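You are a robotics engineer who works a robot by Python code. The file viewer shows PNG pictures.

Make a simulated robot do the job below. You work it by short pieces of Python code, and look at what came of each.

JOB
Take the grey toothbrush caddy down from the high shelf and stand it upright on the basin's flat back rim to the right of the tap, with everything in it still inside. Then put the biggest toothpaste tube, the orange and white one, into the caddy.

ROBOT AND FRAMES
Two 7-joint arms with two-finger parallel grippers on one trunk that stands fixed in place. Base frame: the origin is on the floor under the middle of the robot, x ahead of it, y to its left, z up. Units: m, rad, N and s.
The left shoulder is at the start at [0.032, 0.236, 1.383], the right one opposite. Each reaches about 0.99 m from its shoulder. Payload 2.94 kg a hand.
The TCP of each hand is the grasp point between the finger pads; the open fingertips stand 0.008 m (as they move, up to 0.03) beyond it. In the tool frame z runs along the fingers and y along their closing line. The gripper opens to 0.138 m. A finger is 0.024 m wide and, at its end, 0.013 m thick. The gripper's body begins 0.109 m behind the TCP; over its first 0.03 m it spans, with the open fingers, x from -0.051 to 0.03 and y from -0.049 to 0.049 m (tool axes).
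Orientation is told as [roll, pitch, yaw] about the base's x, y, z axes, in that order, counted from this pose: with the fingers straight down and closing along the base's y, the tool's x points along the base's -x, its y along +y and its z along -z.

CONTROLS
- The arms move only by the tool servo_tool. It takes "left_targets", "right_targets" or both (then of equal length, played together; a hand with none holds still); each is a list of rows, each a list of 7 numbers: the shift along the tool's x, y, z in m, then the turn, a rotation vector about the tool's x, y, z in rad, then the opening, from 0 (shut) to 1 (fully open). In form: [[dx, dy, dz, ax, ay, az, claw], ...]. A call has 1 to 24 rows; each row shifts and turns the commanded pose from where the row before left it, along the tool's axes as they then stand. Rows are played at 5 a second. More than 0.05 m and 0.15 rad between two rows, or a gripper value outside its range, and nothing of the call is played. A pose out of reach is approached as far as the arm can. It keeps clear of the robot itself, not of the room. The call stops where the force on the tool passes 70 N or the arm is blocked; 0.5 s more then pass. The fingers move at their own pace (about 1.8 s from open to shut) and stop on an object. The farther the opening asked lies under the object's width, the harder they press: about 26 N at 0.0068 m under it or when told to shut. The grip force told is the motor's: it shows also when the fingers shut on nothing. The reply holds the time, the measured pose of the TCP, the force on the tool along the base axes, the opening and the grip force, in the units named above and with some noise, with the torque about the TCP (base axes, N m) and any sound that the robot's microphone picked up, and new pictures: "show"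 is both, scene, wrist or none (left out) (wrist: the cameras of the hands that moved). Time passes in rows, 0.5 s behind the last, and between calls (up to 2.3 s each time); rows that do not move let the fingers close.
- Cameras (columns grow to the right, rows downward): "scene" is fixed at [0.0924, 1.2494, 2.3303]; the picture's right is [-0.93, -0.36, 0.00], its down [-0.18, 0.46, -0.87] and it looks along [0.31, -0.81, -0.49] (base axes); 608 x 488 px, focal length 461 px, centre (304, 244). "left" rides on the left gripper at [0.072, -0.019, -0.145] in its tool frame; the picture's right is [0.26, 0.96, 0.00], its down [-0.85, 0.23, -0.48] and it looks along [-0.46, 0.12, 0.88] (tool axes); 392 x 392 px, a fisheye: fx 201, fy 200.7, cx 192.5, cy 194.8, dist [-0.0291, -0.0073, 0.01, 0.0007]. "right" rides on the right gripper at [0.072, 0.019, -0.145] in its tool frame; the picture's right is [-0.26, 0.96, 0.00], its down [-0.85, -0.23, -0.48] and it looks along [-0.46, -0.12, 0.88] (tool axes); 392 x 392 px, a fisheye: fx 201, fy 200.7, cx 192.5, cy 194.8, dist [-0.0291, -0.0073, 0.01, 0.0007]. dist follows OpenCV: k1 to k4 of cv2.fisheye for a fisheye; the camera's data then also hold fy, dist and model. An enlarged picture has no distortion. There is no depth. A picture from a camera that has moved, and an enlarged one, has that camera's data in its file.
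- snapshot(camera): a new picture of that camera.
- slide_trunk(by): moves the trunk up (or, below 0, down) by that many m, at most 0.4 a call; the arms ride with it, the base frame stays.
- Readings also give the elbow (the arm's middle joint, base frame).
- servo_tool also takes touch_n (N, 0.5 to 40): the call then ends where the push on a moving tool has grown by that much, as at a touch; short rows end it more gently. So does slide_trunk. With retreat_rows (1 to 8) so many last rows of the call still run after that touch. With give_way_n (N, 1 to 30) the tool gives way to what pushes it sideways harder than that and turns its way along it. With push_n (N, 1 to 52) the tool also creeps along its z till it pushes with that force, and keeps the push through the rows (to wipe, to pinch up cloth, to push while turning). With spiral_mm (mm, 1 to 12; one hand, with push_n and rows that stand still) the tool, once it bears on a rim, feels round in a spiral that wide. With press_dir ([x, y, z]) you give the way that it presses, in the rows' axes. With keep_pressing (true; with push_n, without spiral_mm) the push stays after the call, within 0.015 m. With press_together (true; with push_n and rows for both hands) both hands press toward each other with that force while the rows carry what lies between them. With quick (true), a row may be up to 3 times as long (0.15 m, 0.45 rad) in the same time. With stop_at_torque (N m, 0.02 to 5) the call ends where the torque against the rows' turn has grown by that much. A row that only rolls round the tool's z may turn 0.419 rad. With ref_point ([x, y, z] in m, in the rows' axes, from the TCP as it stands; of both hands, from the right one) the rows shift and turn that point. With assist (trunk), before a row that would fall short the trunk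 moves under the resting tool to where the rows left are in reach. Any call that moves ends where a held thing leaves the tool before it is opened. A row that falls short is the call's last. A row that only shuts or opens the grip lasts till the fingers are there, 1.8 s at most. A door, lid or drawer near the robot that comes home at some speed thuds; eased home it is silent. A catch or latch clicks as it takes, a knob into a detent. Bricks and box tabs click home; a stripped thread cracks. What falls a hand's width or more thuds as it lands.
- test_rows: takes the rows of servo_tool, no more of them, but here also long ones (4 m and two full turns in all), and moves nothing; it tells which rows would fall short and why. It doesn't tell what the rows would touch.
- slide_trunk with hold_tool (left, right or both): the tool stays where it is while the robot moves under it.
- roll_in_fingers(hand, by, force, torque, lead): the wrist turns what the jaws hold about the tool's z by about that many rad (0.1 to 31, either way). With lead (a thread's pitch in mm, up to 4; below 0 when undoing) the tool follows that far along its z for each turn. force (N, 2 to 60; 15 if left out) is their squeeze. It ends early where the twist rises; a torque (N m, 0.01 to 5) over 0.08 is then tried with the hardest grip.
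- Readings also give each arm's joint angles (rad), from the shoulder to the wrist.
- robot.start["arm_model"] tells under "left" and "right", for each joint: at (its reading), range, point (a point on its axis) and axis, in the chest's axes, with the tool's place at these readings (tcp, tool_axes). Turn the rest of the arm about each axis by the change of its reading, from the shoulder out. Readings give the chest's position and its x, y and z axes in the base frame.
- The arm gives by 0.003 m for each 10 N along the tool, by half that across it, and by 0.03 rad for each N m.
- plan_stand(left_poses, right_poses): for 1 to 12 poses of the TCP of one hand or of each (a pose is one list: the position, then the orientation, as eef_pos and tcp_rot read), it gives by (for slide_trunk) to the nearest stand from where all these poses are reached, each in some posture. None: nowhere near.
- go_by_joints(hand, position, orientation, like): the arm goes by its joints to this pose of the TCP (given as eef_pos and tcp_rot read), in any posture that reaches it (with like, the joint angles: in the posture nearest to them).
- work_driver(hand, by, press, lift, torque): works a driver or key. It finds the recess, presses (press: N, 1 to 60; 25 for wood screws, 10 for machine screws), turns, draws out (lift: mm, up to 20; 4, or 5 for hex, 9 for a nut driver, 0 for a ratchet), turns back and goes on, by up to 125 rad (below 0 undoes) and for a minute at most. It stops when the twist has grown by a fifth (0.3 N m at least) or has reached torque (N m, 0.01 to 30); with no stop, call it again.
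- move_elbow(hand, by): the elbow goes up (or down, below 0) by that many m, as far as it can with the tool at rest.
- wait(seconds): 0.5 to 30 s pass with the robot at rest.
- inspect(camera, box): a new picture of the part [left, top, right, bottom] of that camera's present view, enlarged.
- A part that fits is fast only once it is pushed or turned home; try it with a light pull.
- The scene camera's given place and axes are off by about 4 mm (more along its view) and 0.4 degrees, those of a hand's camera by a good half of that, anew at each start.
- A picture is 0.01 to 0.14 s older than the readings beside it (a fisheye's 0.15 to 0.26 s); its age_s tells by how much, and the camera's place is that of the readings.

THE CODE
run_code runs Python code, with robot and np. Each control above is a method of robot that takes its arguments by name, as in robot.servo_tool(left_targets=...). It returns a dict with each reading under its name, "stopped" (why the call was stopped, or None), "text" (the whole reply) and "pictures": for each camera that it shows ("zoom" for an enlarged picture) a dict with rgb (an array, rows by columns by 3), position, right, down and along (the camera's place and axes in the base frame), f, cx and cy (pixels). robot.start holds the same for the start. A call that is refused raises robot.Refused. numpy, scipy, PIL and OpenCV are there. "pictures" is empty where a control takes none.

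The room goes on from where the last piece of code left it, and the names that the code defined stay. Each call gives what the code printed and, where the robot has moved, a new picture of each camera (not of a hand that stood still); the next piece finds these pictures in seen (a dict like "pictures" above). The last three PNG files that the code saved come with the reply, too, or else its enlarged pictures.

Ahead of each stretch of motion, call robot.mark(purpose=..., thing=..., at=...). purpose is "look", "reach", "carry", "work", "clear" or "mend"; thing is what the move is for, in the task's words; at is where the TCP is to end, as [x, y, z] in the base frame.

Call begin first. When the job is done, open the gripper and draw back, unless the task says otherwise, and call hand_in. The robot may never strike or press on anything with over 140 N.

Request:
begin()

```text
The code runs in /workdir/runs/start0.
t: 0.0
left_eef_pos: [0.4285, 0.2496, 1.6449]
left_tcp_rot: [0.001, 0.0, 0.002]
left_force: [0.2, 0.1, 0.2]
left_torque: [0.0, -0.02, -0.03]
left_grip_width: 0.1382
left_finger_force: 0.1
left_joint angles: [2.906, 0.937, -2.288, 1.176, 2.7, -2.011, 0.562]
left_elbow: [0.1313, 0.3389, 1.728]
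right_eef_pos: [0.5573, -0.1144, 1.4691]
right_tcp_rot: [0.0, 0.002, 0.0]
right_force: [-0.1, -0.6, 0.1]
right_torque: [-0.02, 0.0, 0.03]
right_grip_width: 0.1379
right_finger_force: 0.1
right_joint angles: [2.229, 0.878, -1.489, 1.37, 2.243, -1.826, 1.018]
right_elbow: [0.3077, -0.3496, 1.6183]
trunk travel left (down, up): [-0.513, 0.221]
chest position: [0.0057, -0.0009, 1.343]
chest axes: [[0.9999, 0.0, -0.0167], [0.0, 1.0, 0.0], [0.0167, 0.0, 0.9999]]
at 0 s; pictures: scene, right, left
```

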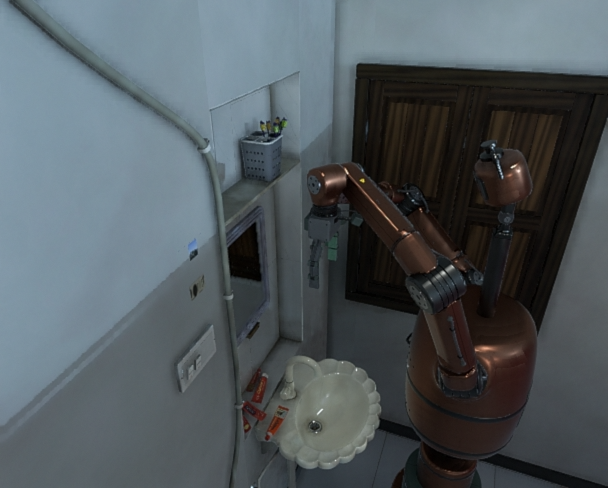

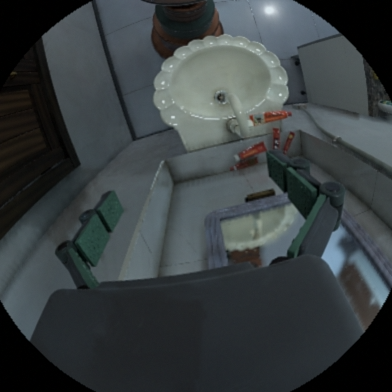

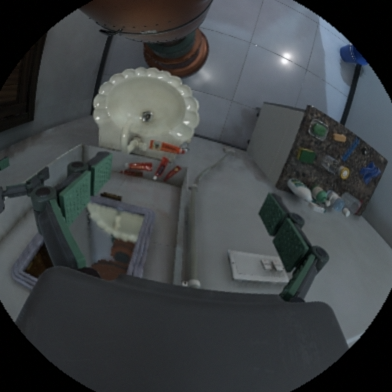

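```python
import json
print(robot.start.keys())
for k,v in robot.start['pictures'].items():
    print(k,{a:(b if a!='rgb' else b.shape) for a,b in v.items()})
print(json.dumps(robot.start['arm_model'],default=lambda x: np.array(x).tolist()))
z1=robot.inspect(camera='scene',box=[215,100,315,200])
z2=robot.inspect(camera='scene',box=[230,335,390,475])
z3=robot.inspect(camera='right',box=[145,25,315,195])
print(z1['text'])
print({a:(b if a!='rgb' else b.shape) for a,b in z3['pictures']['zoom'].items()})
```

```text
dict_keys(['stopped', 'text', 't', 'left_eef_pos', 'left_tcp_rot', 'left_force', 'left_torque', 'left_grip_width', 'left_finger_force', 'left_joint angles', 'left_elbow', 'right_eef_pos', 'right_tcp_rot', 'right_force', 'right_torque', 'right_grip_width', 'right_finger_force', 'right_joint angles', 'right_elbow', 'trunk travel left (down, up)', 'chest position', 'chest axes', 'pictures', 'arm_model'])
scene {'position': array([0.0924, 1.2494, 2.3303]), 'right': array([-0.9342, -0.3567,  0.    ]), 'down': array([-0.1755,  0.4597, -0.8706]), 'along': array([ 0.3106, -0.8133, -0.492 ]), 'f': 461.3, 'cx': 304.0, 'cy': 244.0, 'age_s': 0.091, 'rgb': (488, 608, 3)}
right {'position': array([ 0.487 , -0.0961,  1.6125]), 'right': array([ 2.619e-01,  9.651e-01, -9.000e-04]), 'down': array([ 0.8486, -0.2299,  0.4766]), 'along': array([ 0.4597, -0.1256, -0.8791]), 'f': 201.0, 'cx': 192.5, 'cy': 194.8, 'fy': 200.7, 'dist': array([-0.0291, -0.0073,  0.01  ,  0.0007]), 'model': 'fisheye', 'age_s': 0.202, 'rgb': (392, 392, 3)}
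left {'position': array([0.3573, 0.2302, 1.7902]), 'right': array([-2.622e-01,  9.650e-01, -2.000e-04]), 'down': array([0.8488, 0.2308, 0.4757]), 'along': array([ 0.4591,  0.1246, -0.8796]), 'f': 201.0, 'cx': 192.5, 'cy': 194.8, 'fy': 200.7, 'dist': array([-0.0291, -0.0073,  0.01  ,  0.0007]), 'model': 'fisheye', 'age_s': 0.19, 'rgb': (392, 392, 3)}
{"left": {"at": [2.90545, 0.93811, -2.28743, 1.17688, 2.70002, -2.0101, 0.56165], "range": [[-1.15192, 2.96706], [-0.40143, 2.56563], [-2.56563, 2.56563], [0.03491, 2.51327], [-2.86234, 2.86234], [-2.00713, 2.00713], [-3.00197, 3.00197]], "point": [[0.0196, 0.1749, 0.0001], [0.0247, 0.2361, 0.0413], [0.0458, 0.2741, 0.1449], [0.1186, 0.3417, 0.3895], [0.1989, 0.3064, 0.4638], [0.4121, 0.2486, 0.5675], [0.4131, 0.2486, 0.5125]], "axis": [[0.0001, -0.9553, -0.2956], [-0.9723, -0.0691, 0.2232], [-0.1877, -0.3382, -0.9222], [0.6416, 0.6686, -0.3758], [-0.7588, 0.4817, -0.4384], [-0.5322, -0.8466, -0.0091], [-0.0172, 0.0001, 0.9999]], "slides": [false, false, false, false, false, false, false], "tcp": [0.4165, 0.2486, 0.3105], "tool_axes": [[-0.9999, -0.0003, -0.0172], [-0.0003, 1.0, -0.0001], [0.0172, -0.0001, -0.9999]]}, "right": {"at": [2.22931, 0.87773, -1.48877, 1.37078, 2.2424, -1.82527, 1.0177], "range": [[-1.15192, 2.96706], [-0.40143, 2.56563], [-2.56563, 2.56563], [0.03491, 2.51327], [-2.86234, 2.86234], [-2.00713, 2.00713], [-3.00197, 3.00197]], "point": [[0.0196, -0.175, 0.0001], [0.0369, -0.2385, 0.0338], [0.1113, -0.2801, 0.1069], [0.2969, -0.3482, 0.2819], [0.3709, -0.2744, 0.33], [0.5451, -0.1153, 0.3921], [0.546, -0.1153, 0.3371]], "axis": [[-0.0001, -0.9554, 0.2955], [0.6122, -0.2337, -0.7554], [0.6624, -0.3703, 0.6513], [-0.6455, 0.1592, 0.747], [0.5043, 0.8234, 0.2603], [0.8507, -0.5255, 0.0141], [0.0167, 0.0002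, -0.9999]], "slides": [false, false, false, false, false, false, false], "tcp": [0.5494, -0.1152, 0.1352], "tool_axes": [[-0.9999, 0.0001, -0.0167], [0.0001, 1.0, 0.0002], [0.0167, 0.0002, -0.9999]]}}
4.88 times; it has an f, cx and cy of its own
{'position': array([ 0.487 , -0.0961,  1.6125]), 'right': array([ 2.619e-01,  9.651e-01, -9.000e-04]), 'down': array([ 0.8486, -0.2299,  0.4766]), 'along': array([ 0.4597, -0.1256, -0.8791]), 'f': 263.3, 'cx': 99.3, 'cy': 391.4, 'age_s': 0.202, 'rgb': (392, 392, 3)}
at 0 s; pictures: 002_zoom.png, 003_zoom.png, 004_zoom.png
```

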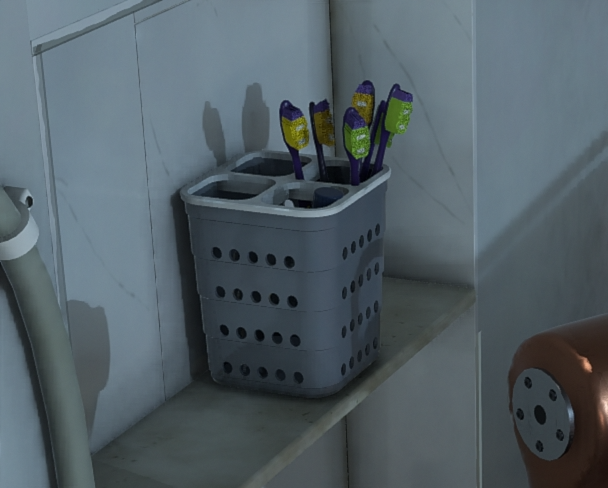

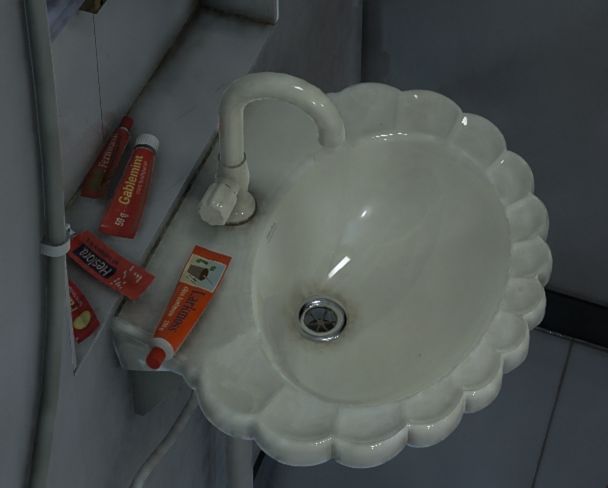

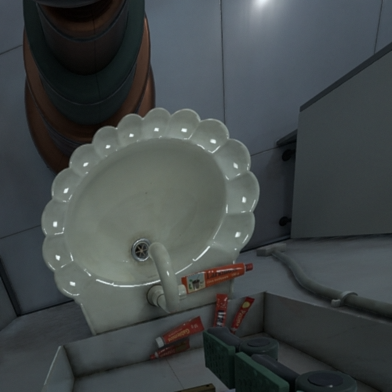

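```python
import cv2, os
from PIL import Image
from scipy.spatial.transform import Rotation as Rot
def ray(p,u,v):
    fx=p['f']; fy=p.get('fy',fx)
    x=(u-p['cx'])/fx; y=(v-p['cy'])/fy
    if p.get('model')=='fisheye':
        rd=np.hypot(x,y); k=p['dist']; th=rd
        for _ in range(30):
            th=rd/(1+k[0]*th**2+k[1]*th**4+k[2]*th**6+k[3]*th**8)
        s=np.sin(th)/max(rd,1e-9)
        d=np.array([x*s,y*s,np.cos(th)])
    else:
        d=np.array([x,y,1.0])
    w=d[0]*np.array(p['right'])+d[1]*np.array(p['down'])+d[2]*np.array(p['along'])
    return np.array(p['position']),w/np.linalg.norm(w)
def proj(p,X):
    d=np.array(X,float)-np.array(p['position'])
    x,y,z=d@np.array(p['right']),d@np.array(p['down']),d@np.array(p['along'])
    fx=p['f']; fy=p.get('fy',fx)
    if p.get('model')=='fisheye':
        r=np.hypot(x,y); th=np.arctan2(r,z); k=p['dist']
        td=th*(1+k[0]*th**2+k[1]*th**4+k[2]*th**6+k[3]*th**8)
        return np.array([p['cx']+fx*td*x/r,p['cy']+fy*td*y/r]).T
    return np.array([p['cx']+fx*x/z,p['cy']+fy*y/z]).T
def tri(*obs):
    A=np.zeros((3,3));b=np.zeros(3);rs=[]
    for p,u,v in obs:
        o,d=ray(p,u,v); M=np.eye(3)-np.outer(d,d); A+=M; b+=M@o; rs.append((o,M))
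    X=np.linalg.solve(A,b)
    return X.round(4),[round(float(np.linalg.norm(M@(X-o))),4) for o,M in rs]
def onplane(p,u,v,ax,val):
    o,d=ray(p,u,v); t=(val-o[ax])/d[ax]; return (o+t*d).round(4)
def zoom(cam,box):
    return robot.inspect(camera=cam,box=box)['pictures']['zoom']
def save(p,name,scale=2,gamma=0.75,grid=0,pts=None,lines=None):
    im=p['rgb'].astype(np.float32)/255
    im=(np.clip(im**gamma*1.1,0,1)*255).astype(np.uint8)
    im=cv2.resize(im,None,fx=scale,fy=scale,interpolation=cv2.INTER_CUBIC)
    if grid:
        for x in range(0,p['rgb'].shape[1],grid):
            cv2.line(im,(int(x*scale),0),(int(x*scale),8),(255,255,0),1); cv2.putText(im,str(x),(int(x*scale)+2,18),0,0.35,(255,255,0),1)
        for y in range(0,p['rgb'].shape[0],grid):
            cv2.line(im,(0,int(y*scale)),(8,int(y*scale)),(255,255,0),1); cv2.putText(im,str(y),(10,int(y*scale)+4),0,0.35,(255,255,0),1)
    if pts is not None:
        for X in pts:
            u,v=proj(p,X); cv2.circle(im,(int(round(u*scale)),int(round(v*scale))),3,(0,255,255),1)
    if lines is not None:
        for L in lines:
            uv=np.array([proj(p,X) for X in L])*scale
            cv2.polylines(im,[np.round(uv*16).astype(np.int32)],False,(255,0,0),1,cv2.LINE_AA,4)
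    Image.fromarray(im).save(name)
Z1=z1['pictures']['zoom'];Z2=z2['pictures']['zoom'];Z3=z3['pictures']['zoom']
ZR=zoom('right',[215,85,305,175])
ZL=zoom('left',[110,105,200,195])
ZS=zoom('scene',[235,350,335,450])
save(ZR,'a.png',2.5);save(ZL,'b.png',2.5);save(ZS,'c.png',2)
for p in (ZR,ZL,ZS): print({a:(b if a!='rgb' else b.shape) for a,b in p.items()})
```

```text
{'position': array([ 0.487 , -0.0961,  1.6125]), 'right': array([ 2.619e-01,  9.651e-01, -9.000e-04]), 'down': array([ 0.8486, -0.2299,  0.4766]), 'along': array([ 0.4597, -0.1256, -0.8791]), 'f': 632.8, 'cx': -71.8, 'cy': 453.8, 'age_s': 0.202, 'rgb': (392, 392, 3)}
{'position': array([0.3573, 0.2302, 1.7902]), 'right': array([-2.622e-01,  9.650e-01, -2.000e-04]), 'down': array([0.8488, 0.2308, 0.4757]), 'along': array([ 0.4591,  0.1246, -0.8796]), 'f': 752.5, 'cx': 359.9, 'cy': 390.8, 'age_s': 0.19, 'rgb': (392, 392, 3)}
{'position': array([0.0924, 1.2494, 2.3303]), 'right': array([-0.9342, -0.3567,  0.    ]), 'down': array([-0.1755,  0.4597, -0.8706]), 'along': array([ 0.3106, -0.8133, -0.492 ]), 'f': 2251.1, 'cx': 396.7, 'cy': -517.3, 'age_s': 0.091, 'rgb': (488, 608, 3)}
at 0 s; pictures: a.png, b.png, c.png
```

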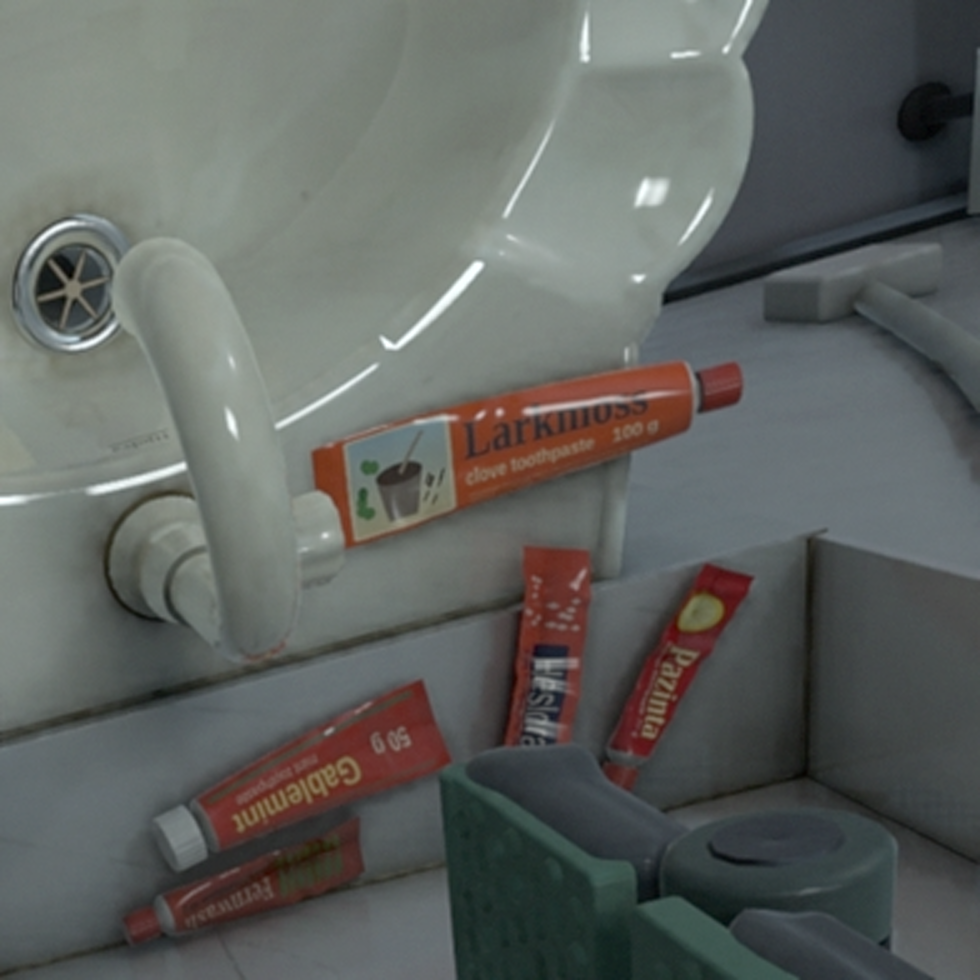

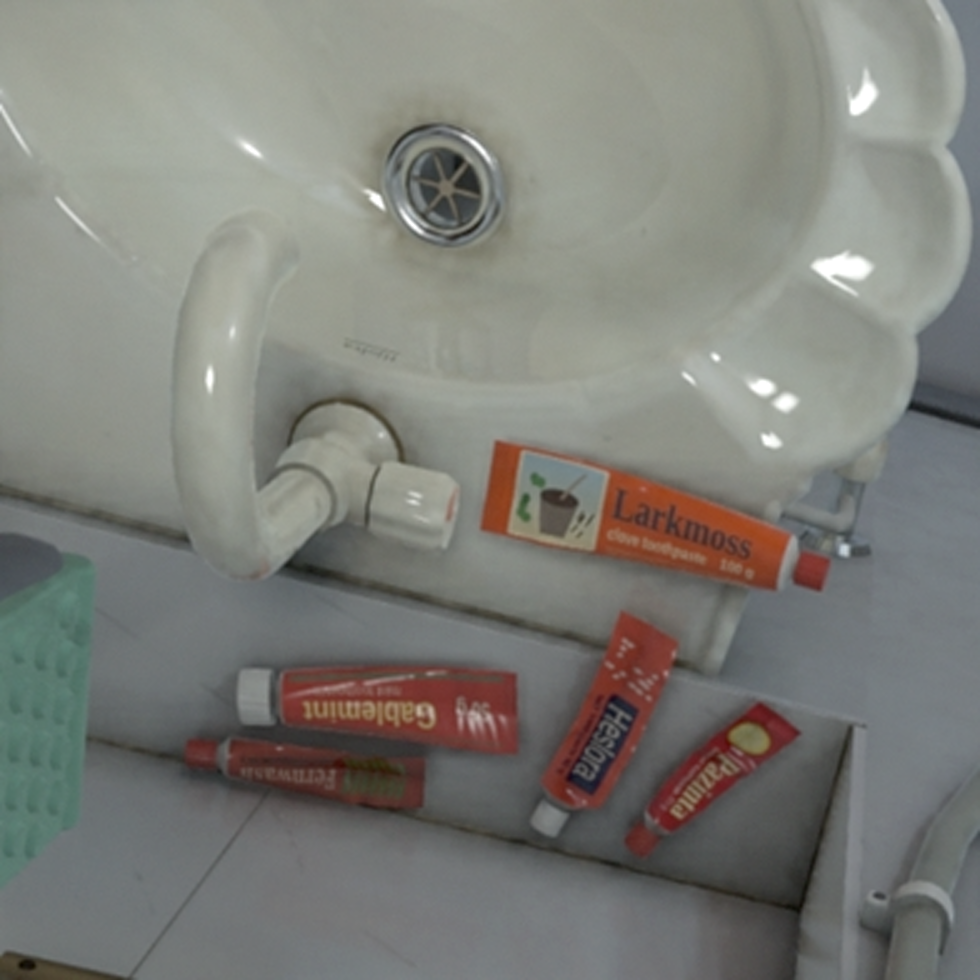

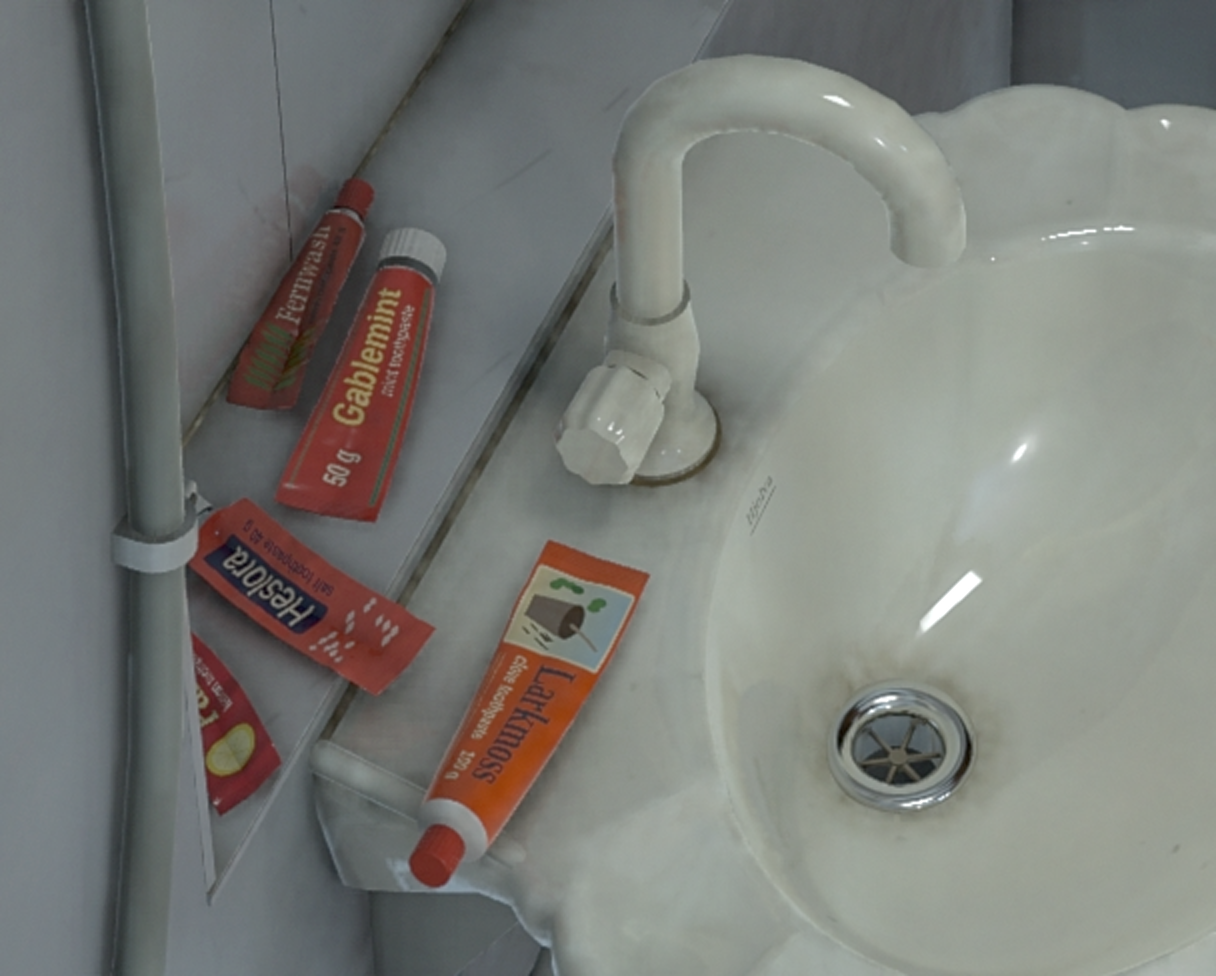

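```python
def T3(r=None,l=None,s=None):
    ob=[]
    if r: ob.append((ZR,r[0]/2.5,r[1]/2.5))
    if l: ob.append((ZL,l[0]/2.5,l[1]/2.5))
    if s: ob.append((ZS,s[0]/2,s[1]/2))
    return tri(*ob)
feat={'drain':((73,290),(447,187),(899,756)),
'crimp front':((312,451),(497,441),(650,574)),
'crimp back':(None,(481,531),(548,540)),
'cap end':((741,383),(828,574),(431,866)),
'hes1':((524,547),(622,611),(436,627)),
'hes2':((590,550),(678,641),(375,695)),
'gab1':((422,680),(517,672),(377,521)),
'gab2':((453,763),(518,754),(276,499)),
'paz1':((706,564),(759,703),(283,763)),
'paz2':((754,577),(801,732),(219,815)),
'niche corner':((826,531),(866,724),(210,903)),
'niche back corner':((806,777),(800,909),None),
'fern1':((358,817),(424,757),(293,408)),
'fern2':((364,874),(424,807),(227,402)),
'tapbase':((170,556),(346,450),(662,434)),
'basin corner':((621,577),(720,672),(312,752)),
'knob end':((340,535),(452,514),(594,455)),
}
for k,v in feat.items(): print(k,T3(*v), T3(v[0],v[1]) if v[0] else '')
ZR2=zoom('right',[150,90,250,190])
ZS2=zoom('scene',[262,320,342,400])
ZL2=zoom('left',[65,100,155,190])
save(ZR2,'a.png',2.5);save(ZL2,'b.png',2.5);save(ZS2,'c.png',2)
```

```text
drain (array([0.5202, 0.0237, 0.7184]), [0.0051, 0.0037, 0.0074]) (array([0.525 , 0.0247, 0.7043]), [0.0009, 0.0009])
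crimp front (array([0.6027, 0.0925, 0.8707]), [0.0038, 0.0045, 0.0061]) (array([0.6085, 0.0944, 0.8571]), [0.0001, 0.0001])
crimp back (array([0.6426, 0.0973, 0.8816]), [0.004, 0.004]) 
cap end (array([0.6197, 0.2617, 0.89  ]), [0.0042, 0.0038, 0.0052]) (array([0.6252, 0.266 , 0.8773]), [0.0007, 0.0007])
hes1 (array([0.6603, 0.1686, 0.8993]), [0.0036, 0.0045, 0.0052]) (array([0.6669, 0.1717, 0.8851]), [0.0002, 0.0002])
hes2 (array([0.6716, 0.1988, 0.89  ]), [0.003, 0.0034, 0.0043]) (array([0.6768, 0.2015, 0.8797]), [0.0001, 0.0001])
gab1 (array([0.7074, 0.1237, 0.8923]), [0.0037, 0.0044, 0.0051]) (array([0.715 , 0.1261, 0.8777]), [0.0001, 0.0001])
gab2 (array([0.7475, 0.1324, 0.8982]), [0.0033, 0.0044, 0.0047]) (array([0.7554, 0.1348, 0.8844]), [0.0003, 0.0003])
paz1 (array([0.689 , 0.2444, 0.8968]), [0.003, 0.0043, 0.0051]) (array([0.6952, 0.248 , 0.8857]), [0.0006, 0.0006])
paz2 (array([0.7027, 0.2686, 0.8888]), [0.0029, 0.0038, 0.0037]) (array([0.7087, 0.2727, 0.8765]), [0.0002, 0.0002])
niche corner (array([0.6915, 0.3004, 0.8839]), [0.0034, 0.0034, 0.0048]) (array([0.6972, 0.3043, 0.8738]), [0.0003, 0.0003])
niche back corner (array([0.8076, 0.2965, 0.8777]), [0.0002, 0.0002]) (array([0.8076, 0.2965, 0.8777]), [0.0002, 0.0002])
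fern1 (array([0.7616, 0.0874, 0.899 ]), [0.0029, 0.0037, 0.0042]) (array([0.7687, 0.0888, 0.8871]), [0.0002, 0.0002])
fern2 (array([0.7921, 0.0895, 0.8927]), [0.0037, 0.0046, 0.0048]) (array([0.8019, 0.0912, 0.8764]), [0.0001, 0.0001])
tapbase (array([0.6265, 0.0247, 0.8733]), [0.0059, 0.0028, 0.0072]) (array([0.6325, 0.0255, 0.8632]), [0.0019, 0.0019])
basin corner (array([0.6898, 0.2201, 0.8725]), [0.0051, 0.0052, 0.0048]) (array([0.6984, 0.2255, 0.8523]), [0.0013, 0.0013])
knob end (array([0.6284, 0.0862, 0.9225]), [0.0045, 0.0033, 0.0058]) (array([0.6341, 0.0877, 0.9115]), [0.0011, 0.0011])
at 0 s; pictures: a.png, b.png, c.png
```

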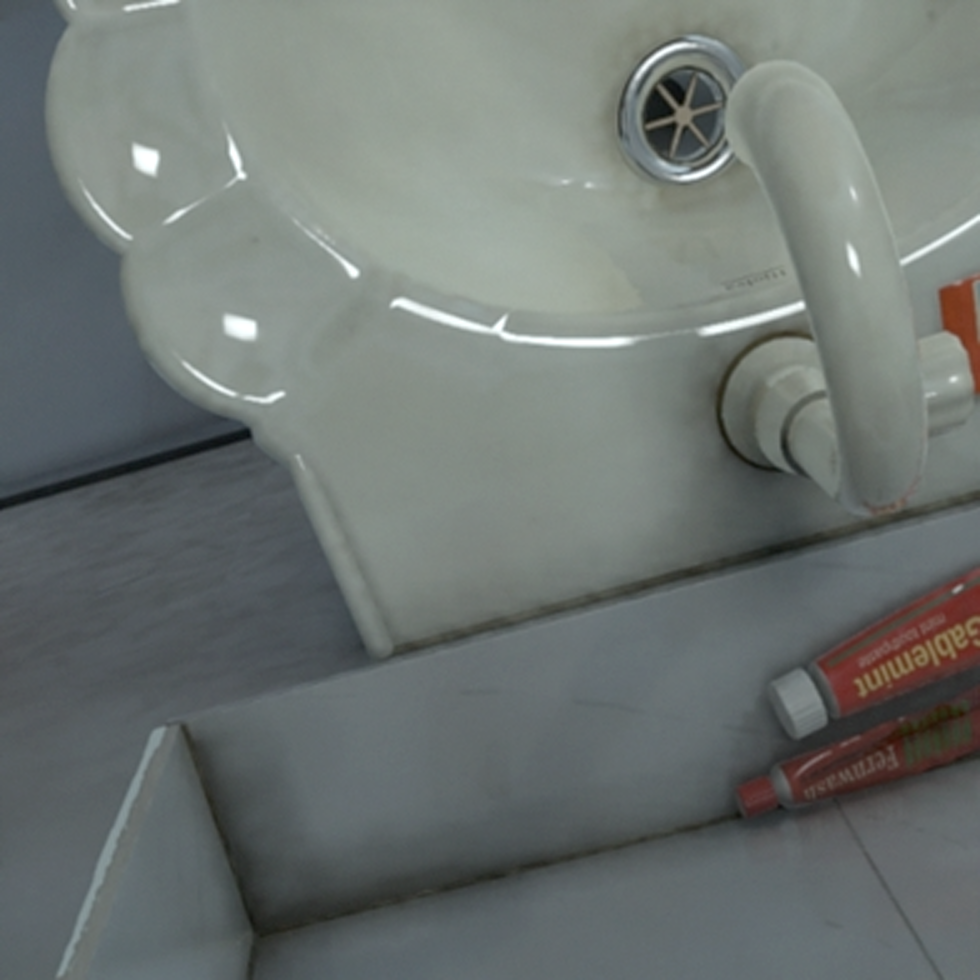

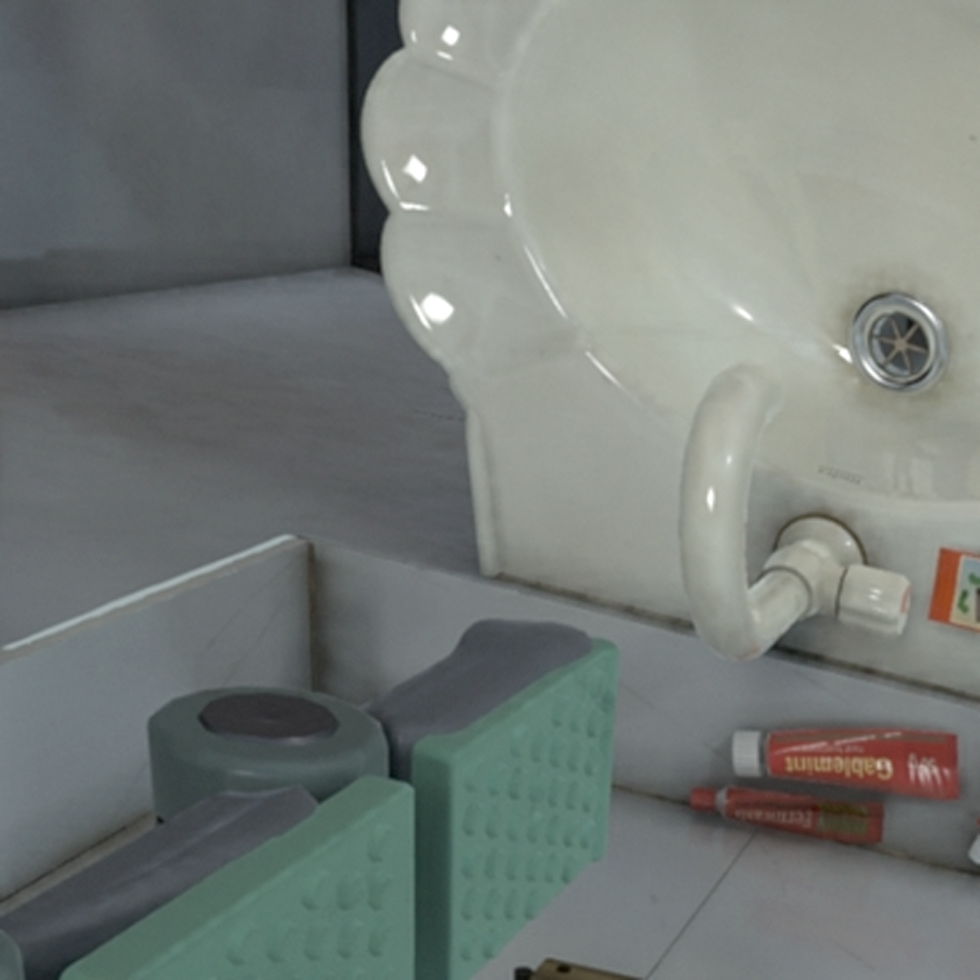

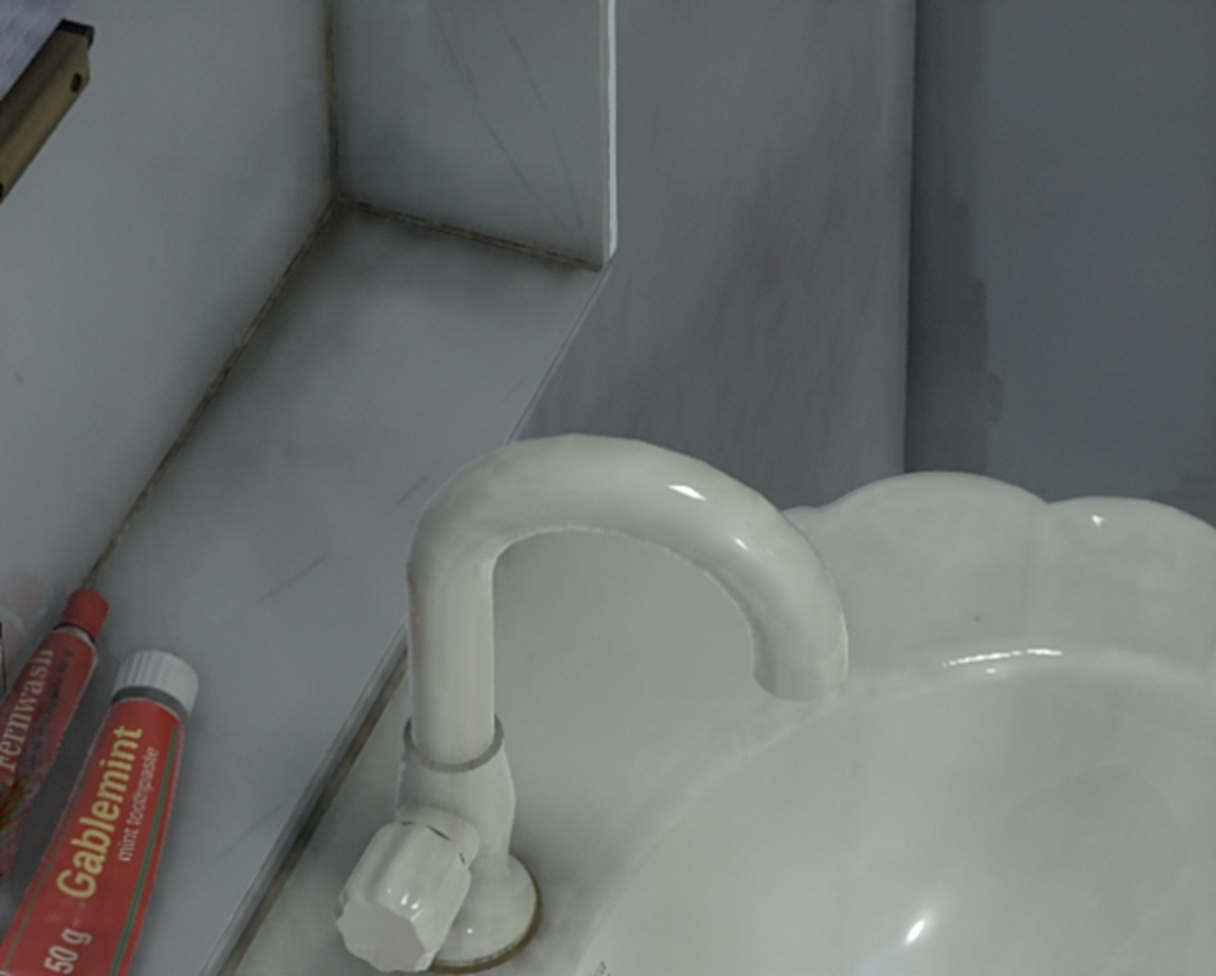

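```python
ZC=zoom('scene',[225,110,305,190])
ZN=zoom('scene',[190,55,390,255])
ZC2=zoom('scene',[235,112,293,158])
save(ZC,'a.png',2);save(ZN,'b.png',2);save(ZC2,'c.png',2)
for p in (ZC,ZN,ZC2): print({a:(b if a!='rgb' else b.shape) for a,b in p.items()})
print(tri((ZR2,187/2.5,726/2.5),(ZL2,309/2.5,541/2.5)),tri((ZR2,187/2.5,726/2.5),(ZL2,309/2.5,541/2.5),(ZS2,602/2,269/2)))
print(tri((ZR2,256/2.5,938/2.5),(ZS2,336/2,198/2)))
for uv in [(393,650),(305,455),(290,420),(330,350),(400,305),(500,340),(600,345),(700,335),(718,400),(600,590),(850,522)]:
    print(uv,onplane(ZR2,uv[0]/2.5,uv[1]/2.5,2,0.857))
```

```text
{'position': array([0.0924, 1.2494, 2.3303]), 'right': array([-0.9342, -0.3567,  0.    ]), 'down': array([-0.1755,  0.4597, -0.8706]), 'along': array([ 0.3106, -0.8133, -0.492 ]), 'f': 2813.9, 'cx': 541.9, 'cy': 817.4, 'age_s': 0.091, 'rgb': (488, 608, 3)}
{'position': array([0.0924, 1.2494, 2.3303]), 'right': array([-0.9342, -0.3567,  0.    ]), 'down': array([-0.1755,  0.4597, -0.8706]), 'along': array([ 0.3106, -0.8133, -0.492 ]), 'f': 1125.6, 'cx': 338.2, 'cy': 461.2, 'age_s': 0.091, 'rgb': (488, 608, 3)}
{'position': array([0.0924, 1.2494, 2.3303]), 'right': array([-0.9342, -0.3567,  0.    ]), 'down': array([-0.1755,  0.4597, -0.8706]), 'along': array([ 0.3106, -0.8133, -0.492 ]), 'f': 4835.7, 'cx': 723.3, 'cy': 1386.6, 'age_s': 0.091, 'rgb': (488, 608, 3)}
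(array([ 0.6932, -0.2571,  0.8923]), [0.0014, 0.0014]) (array([ 0.6858, -0.2534,  0.9041]), [0.0052, 0.0028, 0.007])
(array([ 0.7921, -0.2562,  0.9043]), [0.0041, 0.0041])
(393, 650) [ 0.6952 -0.1629  0.857 ]
(305, 455) [ 0.6032 -0.1766  0.857 ]
(290, 420) [ 0.5877 -0.1786  0.857 ]
(330, 350) [ 0.5654 -0.1542  0.857 ]
(400, 305) [ 0.5563 -0.1213  0.857 ]
(500, 340) [ 0.5802 -0.0846  0.857 ]
(600, 345) [ 0.5931 -0.0448  0.857 ]
(700, 335) [ 0.6001 -0.0038  0.857 ]
(718, 400) [ 0.6275 -0.0012  0.857 ]
(600, 590) [ 0.6932 -0.0664  0.857 ]
(850, 522) [0.6927 0.0455 0.857 ]
at 0 s; pictures: a.png, b.png, c.png
```

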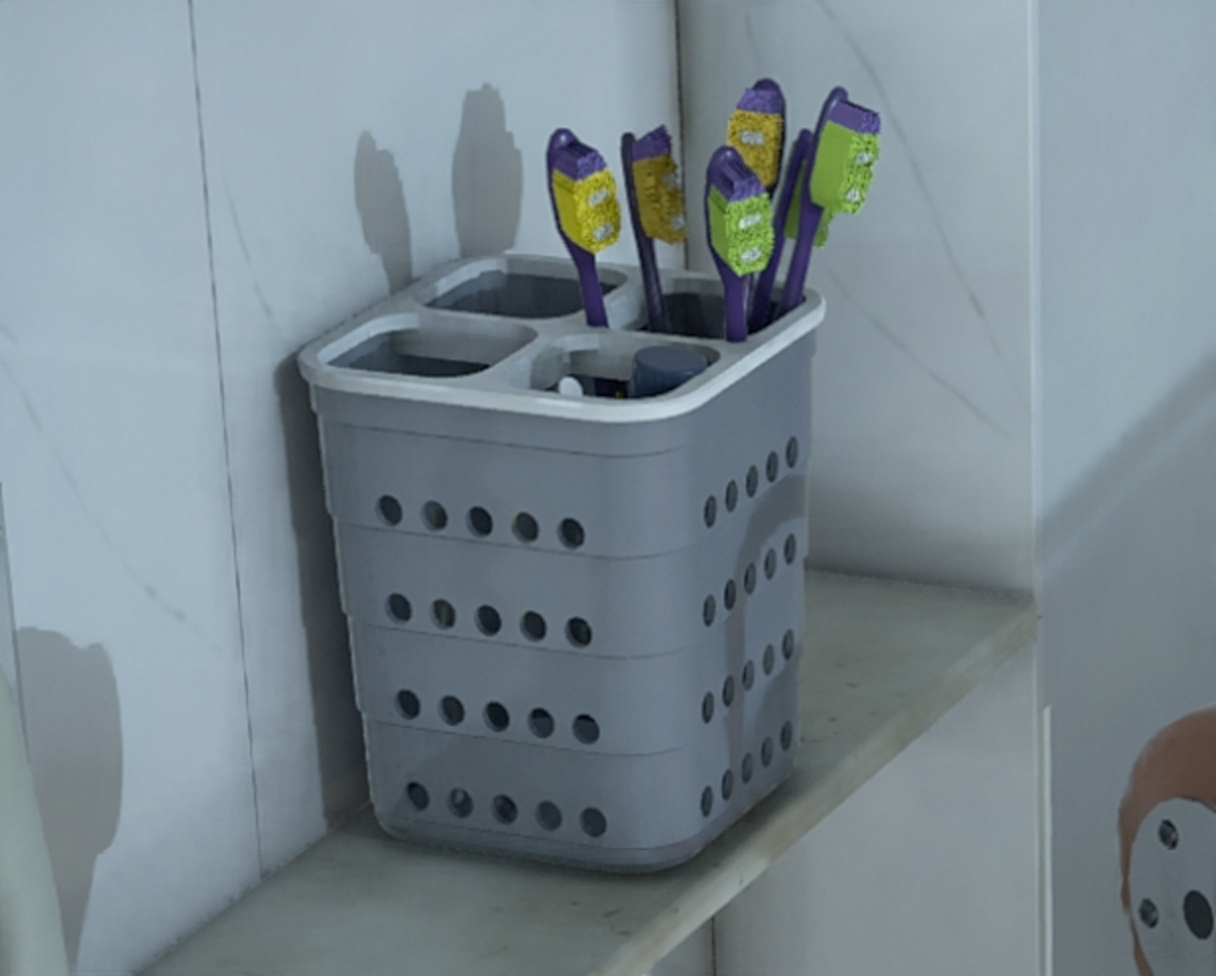

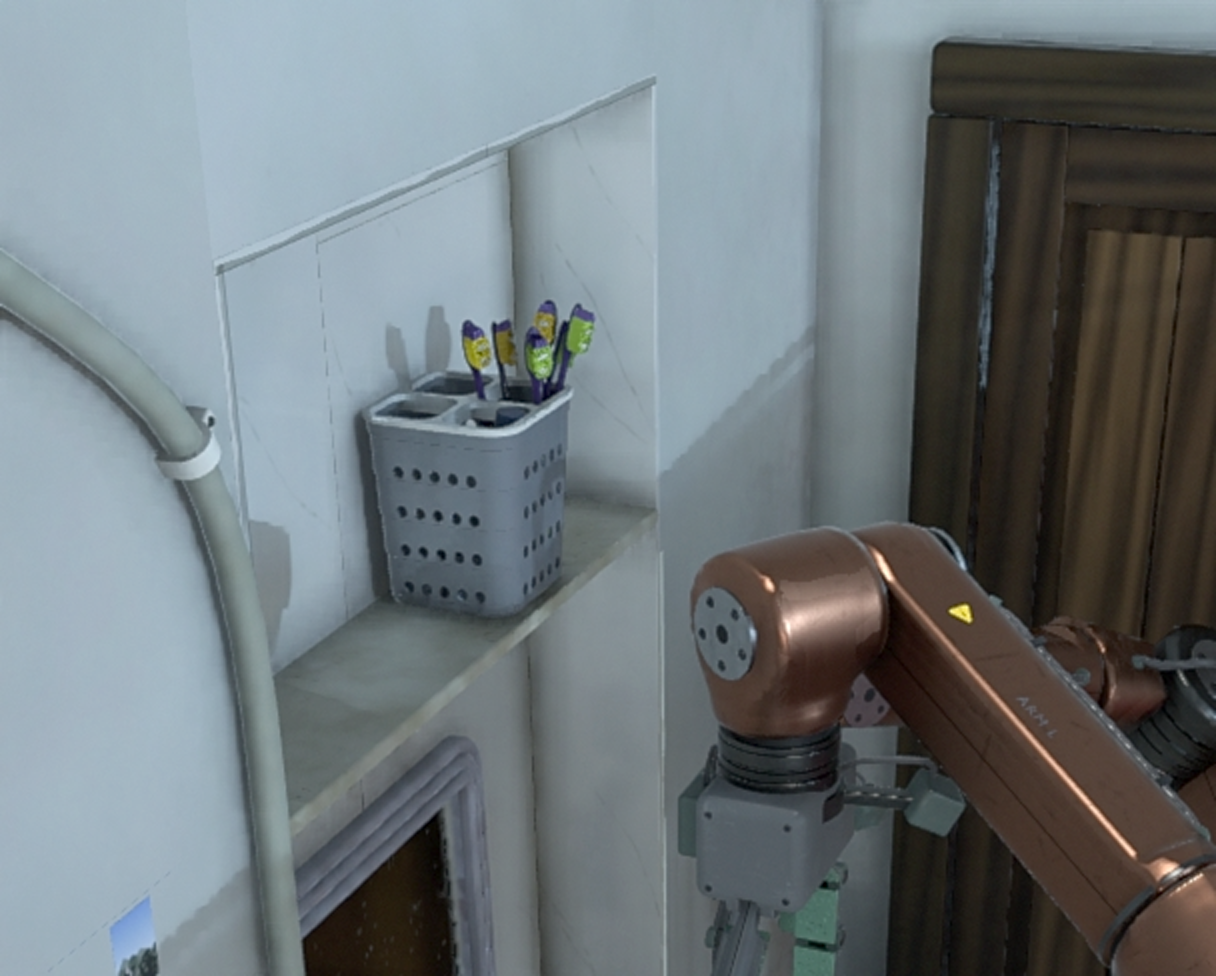

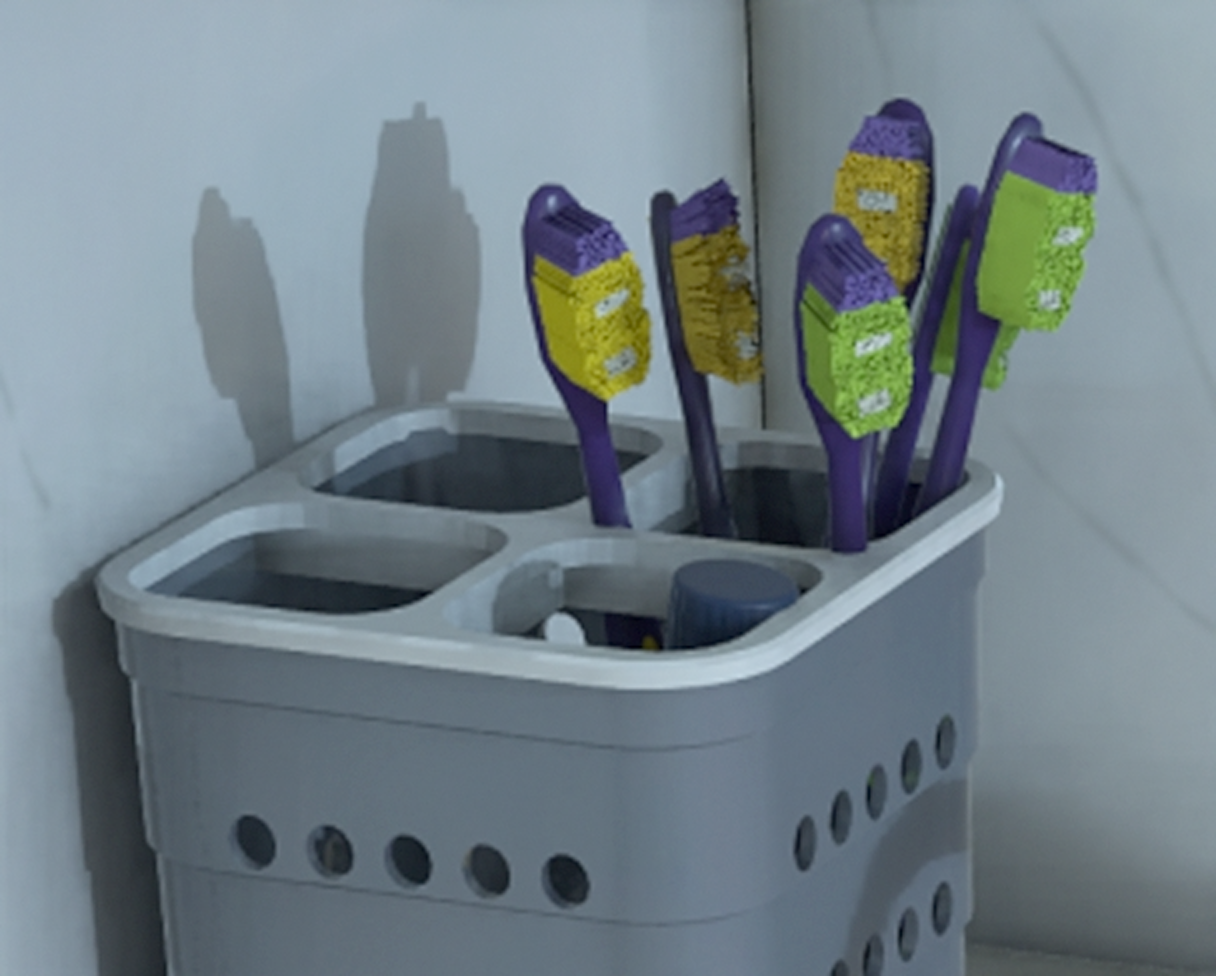

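```python
from scipy.optimize import least_squares
def corr(p,c):
    # c: 3 rot (camera axes) + 3 trans (camera axes)
    R=np.array([p['right'],p['down'],p['along']]).T
    U,_,Vt=np.linalg.svd(R);R=U@Vt
    R2=R@Rot.from_rotvec(c[:3]).as_matrix()
    q=dict(p);q['right'],q['down'],q['along']=R2.T;q['position']=np.array(p['position'])+R@c[3:]
    return q
OBS={}  # name -> list of (cam, pic,u,v)
for k,(r,l,s) in feat.items():
    if k in('tapbase','basin corner','knob end'): continue
    o=[]
    if r:o.append(('right',ZR,r[0]/2.5,r[1]/2.5))
    if l:o.append(('left',ZL,l[0]/2.5,l[1]/2.5))
    if s:o.append(('scene',ZS,s[0]/2,s[1]/2))
    OBS[k]=o
OBS['nr']=[('right',ZR2,187/2.5,726/2.5),('left',ZL2,309/2.5,541/2.5),('scene',ZS2,602/2,269/2)]
OBS['nrb']=[('right',ZR2,256/2.5,938/2.5),('scene',ZS2,336/2,198/2)]
CAM=['scene','right','left']
def BA(OBS,extra=None):
    names=list(OBS)
    X0=np.array([tri(*[(p,u,v) for c,p,u,v in OBS[n]])[0] for n in names])
    sig={'scene':np.array([.005]*3+[.003,.003,.006]),'right':np.array([.003]*3+[.002]*3),'left':np.array([.003]*3+[.002]*3)}
    def f(x):
        C={c:x[6*i:6*i+6] for i,c in enumerate(CAM)}
        X=x[18:].reshape(-1,3); r=[]; cache={}
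        for n,Xi in zip(names,X):
            for c,p,u,v in OBS[n]:
                if id(p) not in cache: cache[id(p)]=corr(p,C[c])
                r+=list((proj(cache[id(p)],Xi)-[u,v])/max(0.7,p['f']*0.0006))
        for c in CAM: r+=list(C[c]/sig[c])
        if extra: r+=list(extra(dict(zip(names,X)),C))
        return np.array(r)
    s=least_squares(f,np.r_[np.zeros(18),X0.ravel()],loss='soft_l1',x_scale=0.003)
    C={c:s.x[6*i:6*i+6] for i,c in enumerate(CAM)}
    return C,dict(zip(names,s.x[18:].reshape(-1,3))),s
def ex(X,C): return [(X['nr'][2]-X['niche corner'][2])/0.002,(X['nrb'][2]-X['niche back corner'][2])/0.002,(X['nrb'][0]-X['niche back corner'][0])/0.01]
C,XP,s=BA(OBS,ex)
print(s.cost,{k:v.round(4) for k,v in C.items()})
for k,v in XP.items(): print(k,v.round(4))
zn=corr(ZN,C['scene']);zc=corr(ZC,C['scene'])
W=XP['niche corner'][0]
for nm,uv in dict(topL=(220,270),topR=(653,83),shelfR=(655,511),shelfF=(295,815),shelfF2=(480,657)).items():
    print(nm,onplane(zn,uv[0]/2,uv[1]/2,0,W),onplane(zn,uv[0]/2,uv[1]/2,1,-0.257))
```

```text
10.470885581145573 {'scene': array([-0.0056, -0.007 , -0.0001, -0.0004,  0.0005, -0.0013]), 'right': array([ 0.0004, -0.0008,  0.0011, -0.0003,  0.0004, -0.0016]), 'left': array([-0.0005,  0.0021,  0.0002, -0.0001, -0.0004,  0.0013])}
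drain [0.5255 0.0257 0.6983]
crimp front [0.6094 0.0957 0.8527]
crimp back [0.6552 0.0958 0.8542]
cap end [0.6258 0.2676 0.875 ]
hes1 [0.6677 0.1731 0.8822]
hes2 [0.6788 0.204  0.8737]
gab1 [0.7163 0.1274 0.8736]
gab2 [0.7573 0.1363 0.8793]
paz1 [0.6964 0.2502 0.8809]
paz2 [0.7101 0.2748 0.8729]
niche corner [0.6986 0.307  0.8693]
niche back corner [0.81   0.2991 0.8726]
fern1 [0.7719 0.0903 0.8791]
fern2 [0.8036 0.0923 0.8719]
nr [ 0.6996 -0.2641  0.8713]
nrb [ 0.81   -0.2645  0.8723]
topL [0.6986 0.3039 2.0639] [ 1.0577 -0.257   1.906 ]
topR [ 0.6986 -0.261   2.0625] [ 0.697  -0.257   2.0632]
shelfR [ 0.6986 -0.2581  1.7567] [ 0.6981 -0.257   1.7571]
shelfF [0.6986 0.2847 1.7589] [ 1.0385 -0.257   1.4384]
shelfF2 [0.6986 0.0462 1.7591] [ 0.8512 -0.257   1.6153]
at 0 s; pictures: none, as the robot has not moved
```

```python
# holes on the +y face and -x face
Lh=[[(389,510),(434,515),(480,521),(525,526),(571,532)],[(398,607),(442,613),(487,620),(533,626),(579,632)],[(407,703),(452,710),(496,716),(541,722),(586,728)],[(416,796),(459,802),(503,808),(548,815),(593,822)]]
Fh=[[(710,511),(731,495),(752,481),(772,466),(792,452)],[(709,610),(730,594),(750,578),(770,563),(790,549)],[(708,706),(728,691),(748,675),(768,659),(788,644)],[(706,801),(727,785),(747,768),(767,751),(786,735)]]
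def cad(x):
    cx,cy,yaw,z0,dz,sp,h0,dh=x
    R=Rot.from_euler('z',yaw).as_matrix();r=[]
    for i in range(4):
        for j in range(5):
            h=h0+dh*i
            r+=list(proj(zc,np.array([cx,cy,z0+dz*i])+R@[-(j-2)*sp,h,0])*2-Lh[i][j])
            r+=list(proj(zc,np.array([cx,cy,z0+dz*i])+R@[-h,-(j-2)*sp,0])*2-Fh[i][j])
    return np.array(r)
for cx in (0.745,0.75,0.755):
    s=least_squares(lambda x:cad(np.r_[cx,x]),[-0.04,0,1.77,0.03,0.013,0.045,0.001],x_scale=0.01)
    x=np.r_[cx,s.x];print(x.round(4),s.cost)
    R=Rot.from_euler('z',x[2]).as_matrix()
    def onface(u,v,h):
        o,d=ray(zc,u/2,v/2);n=R[:,1];t=(np.array([x[0],x[1],0])@n+h-o@n)/(d@n);return (o+t*d).round(4)
    print('bottom',onface(505,861,x[6]-.002),'top',onface(470,389,x[6]+.007))
```

```text
[ 7.4500e-01 -4.6500e-02  9.9000e-03  1.8613e+00 -2.6700e-02  1.3000e-02
  5.3000e-02 -1.4000e-03] 22.927358839673342
bottom [0.7439 0.0046 1.7673] top [0.7413 0.0135 1.8982]
[ 7.5000e-01 -5.6400e-02  9.9000e-03  1.8577e+00 -2.6900e-02  1.3100e-02
  5.3400e-02 -1.4000e-03] 22.927358839675477
bottom [ 0.7488 -0.005   1.763 ] top [0.7463 0.004  1.8949]
[ 7.5500e-01 -6.6300e-02  9.9000e-03  1.8541e+00 -2.7100e-02  1.3200e-02
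  5.3800e-02 -1.4000e-03] 22.92735883967427
bottom [ 0.7538 -0.0145  1.7587] top [ 0.7513 -0.0055  1.8916]
at 0 s; pictures: none, as the robot has not moved
```

```python
ZG=zoom('scene',[275,160,415,300])
PR=robot.start['pictures']['right'];PL=robot.start['pictures']['left']
ZG1=zoom('right',[40,175,160,295]);ZG2=zoom('right',[240,140,370,270])
save(ZG,'a.png',2,0.6);save(ZG1,'b.png',2,0.6);save(ZG2,'c.png',2,0.6)
zc2=corr(ZC2,C['scene'])
for nm,L in dict(RL=[(130,580),(160,598),(260,608),(370,614),(420,600),(470,570),(508,540),(470,517),(380,508),(290,502),(230,515),(170,550)],RR=[(300,478),(330,495),(430,505),(530,513),(590,497),(630,472),(664,443),(630,422),(540,412),(440,405),(380,422),(335,450)],rim=[(98,580),(130,605),(400,640),(650,672),(760,655),(880,565),(1002,483),(960,448),(720,422),(450,395),(370,410),(230,490)]).items():
    print(nm,[tuple(onplane(zc2,u/2,v/2,2,1.892)[:2].round(3).tolist()) for u,v in L])
```

```text
RL [(0.8, -0.014), (0.791, -0.007), (0.775, -0.008), (0.758, -0.011), (0.754, -0.02), (0.754, -0.036), (0.755, -0.052), (0.766, -0.061), (0.781, -0.06), (0.795, -0.058), (0.801, -0.049), (0.801, -0.029)]
RR [(0.8, -0.07), (0.791, -0.064), (0.774, -0.064), (0.758, -0.066), (0.753, -0.077), (0.753, -0.091), (0.755, -0.108), (0.765, -0.116), (0.78, -0.116), (0.797, -0.114), (0.802, -0.102), (0.802, -0.086)]
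rim [(0.804, -0.012), (0.794, -0.002), (0.748, -0.001), (0.706, -0.0), (0.695, -0.014), (0.696, -0.061), (0.696, -0.106), (0.71, -0.121), (0.751, -0.121), (0.798, -0.12), (0.806, -0.108), (0.807, -0.061)]
at 0 s; pictures: a.png, b.png, c.png
```

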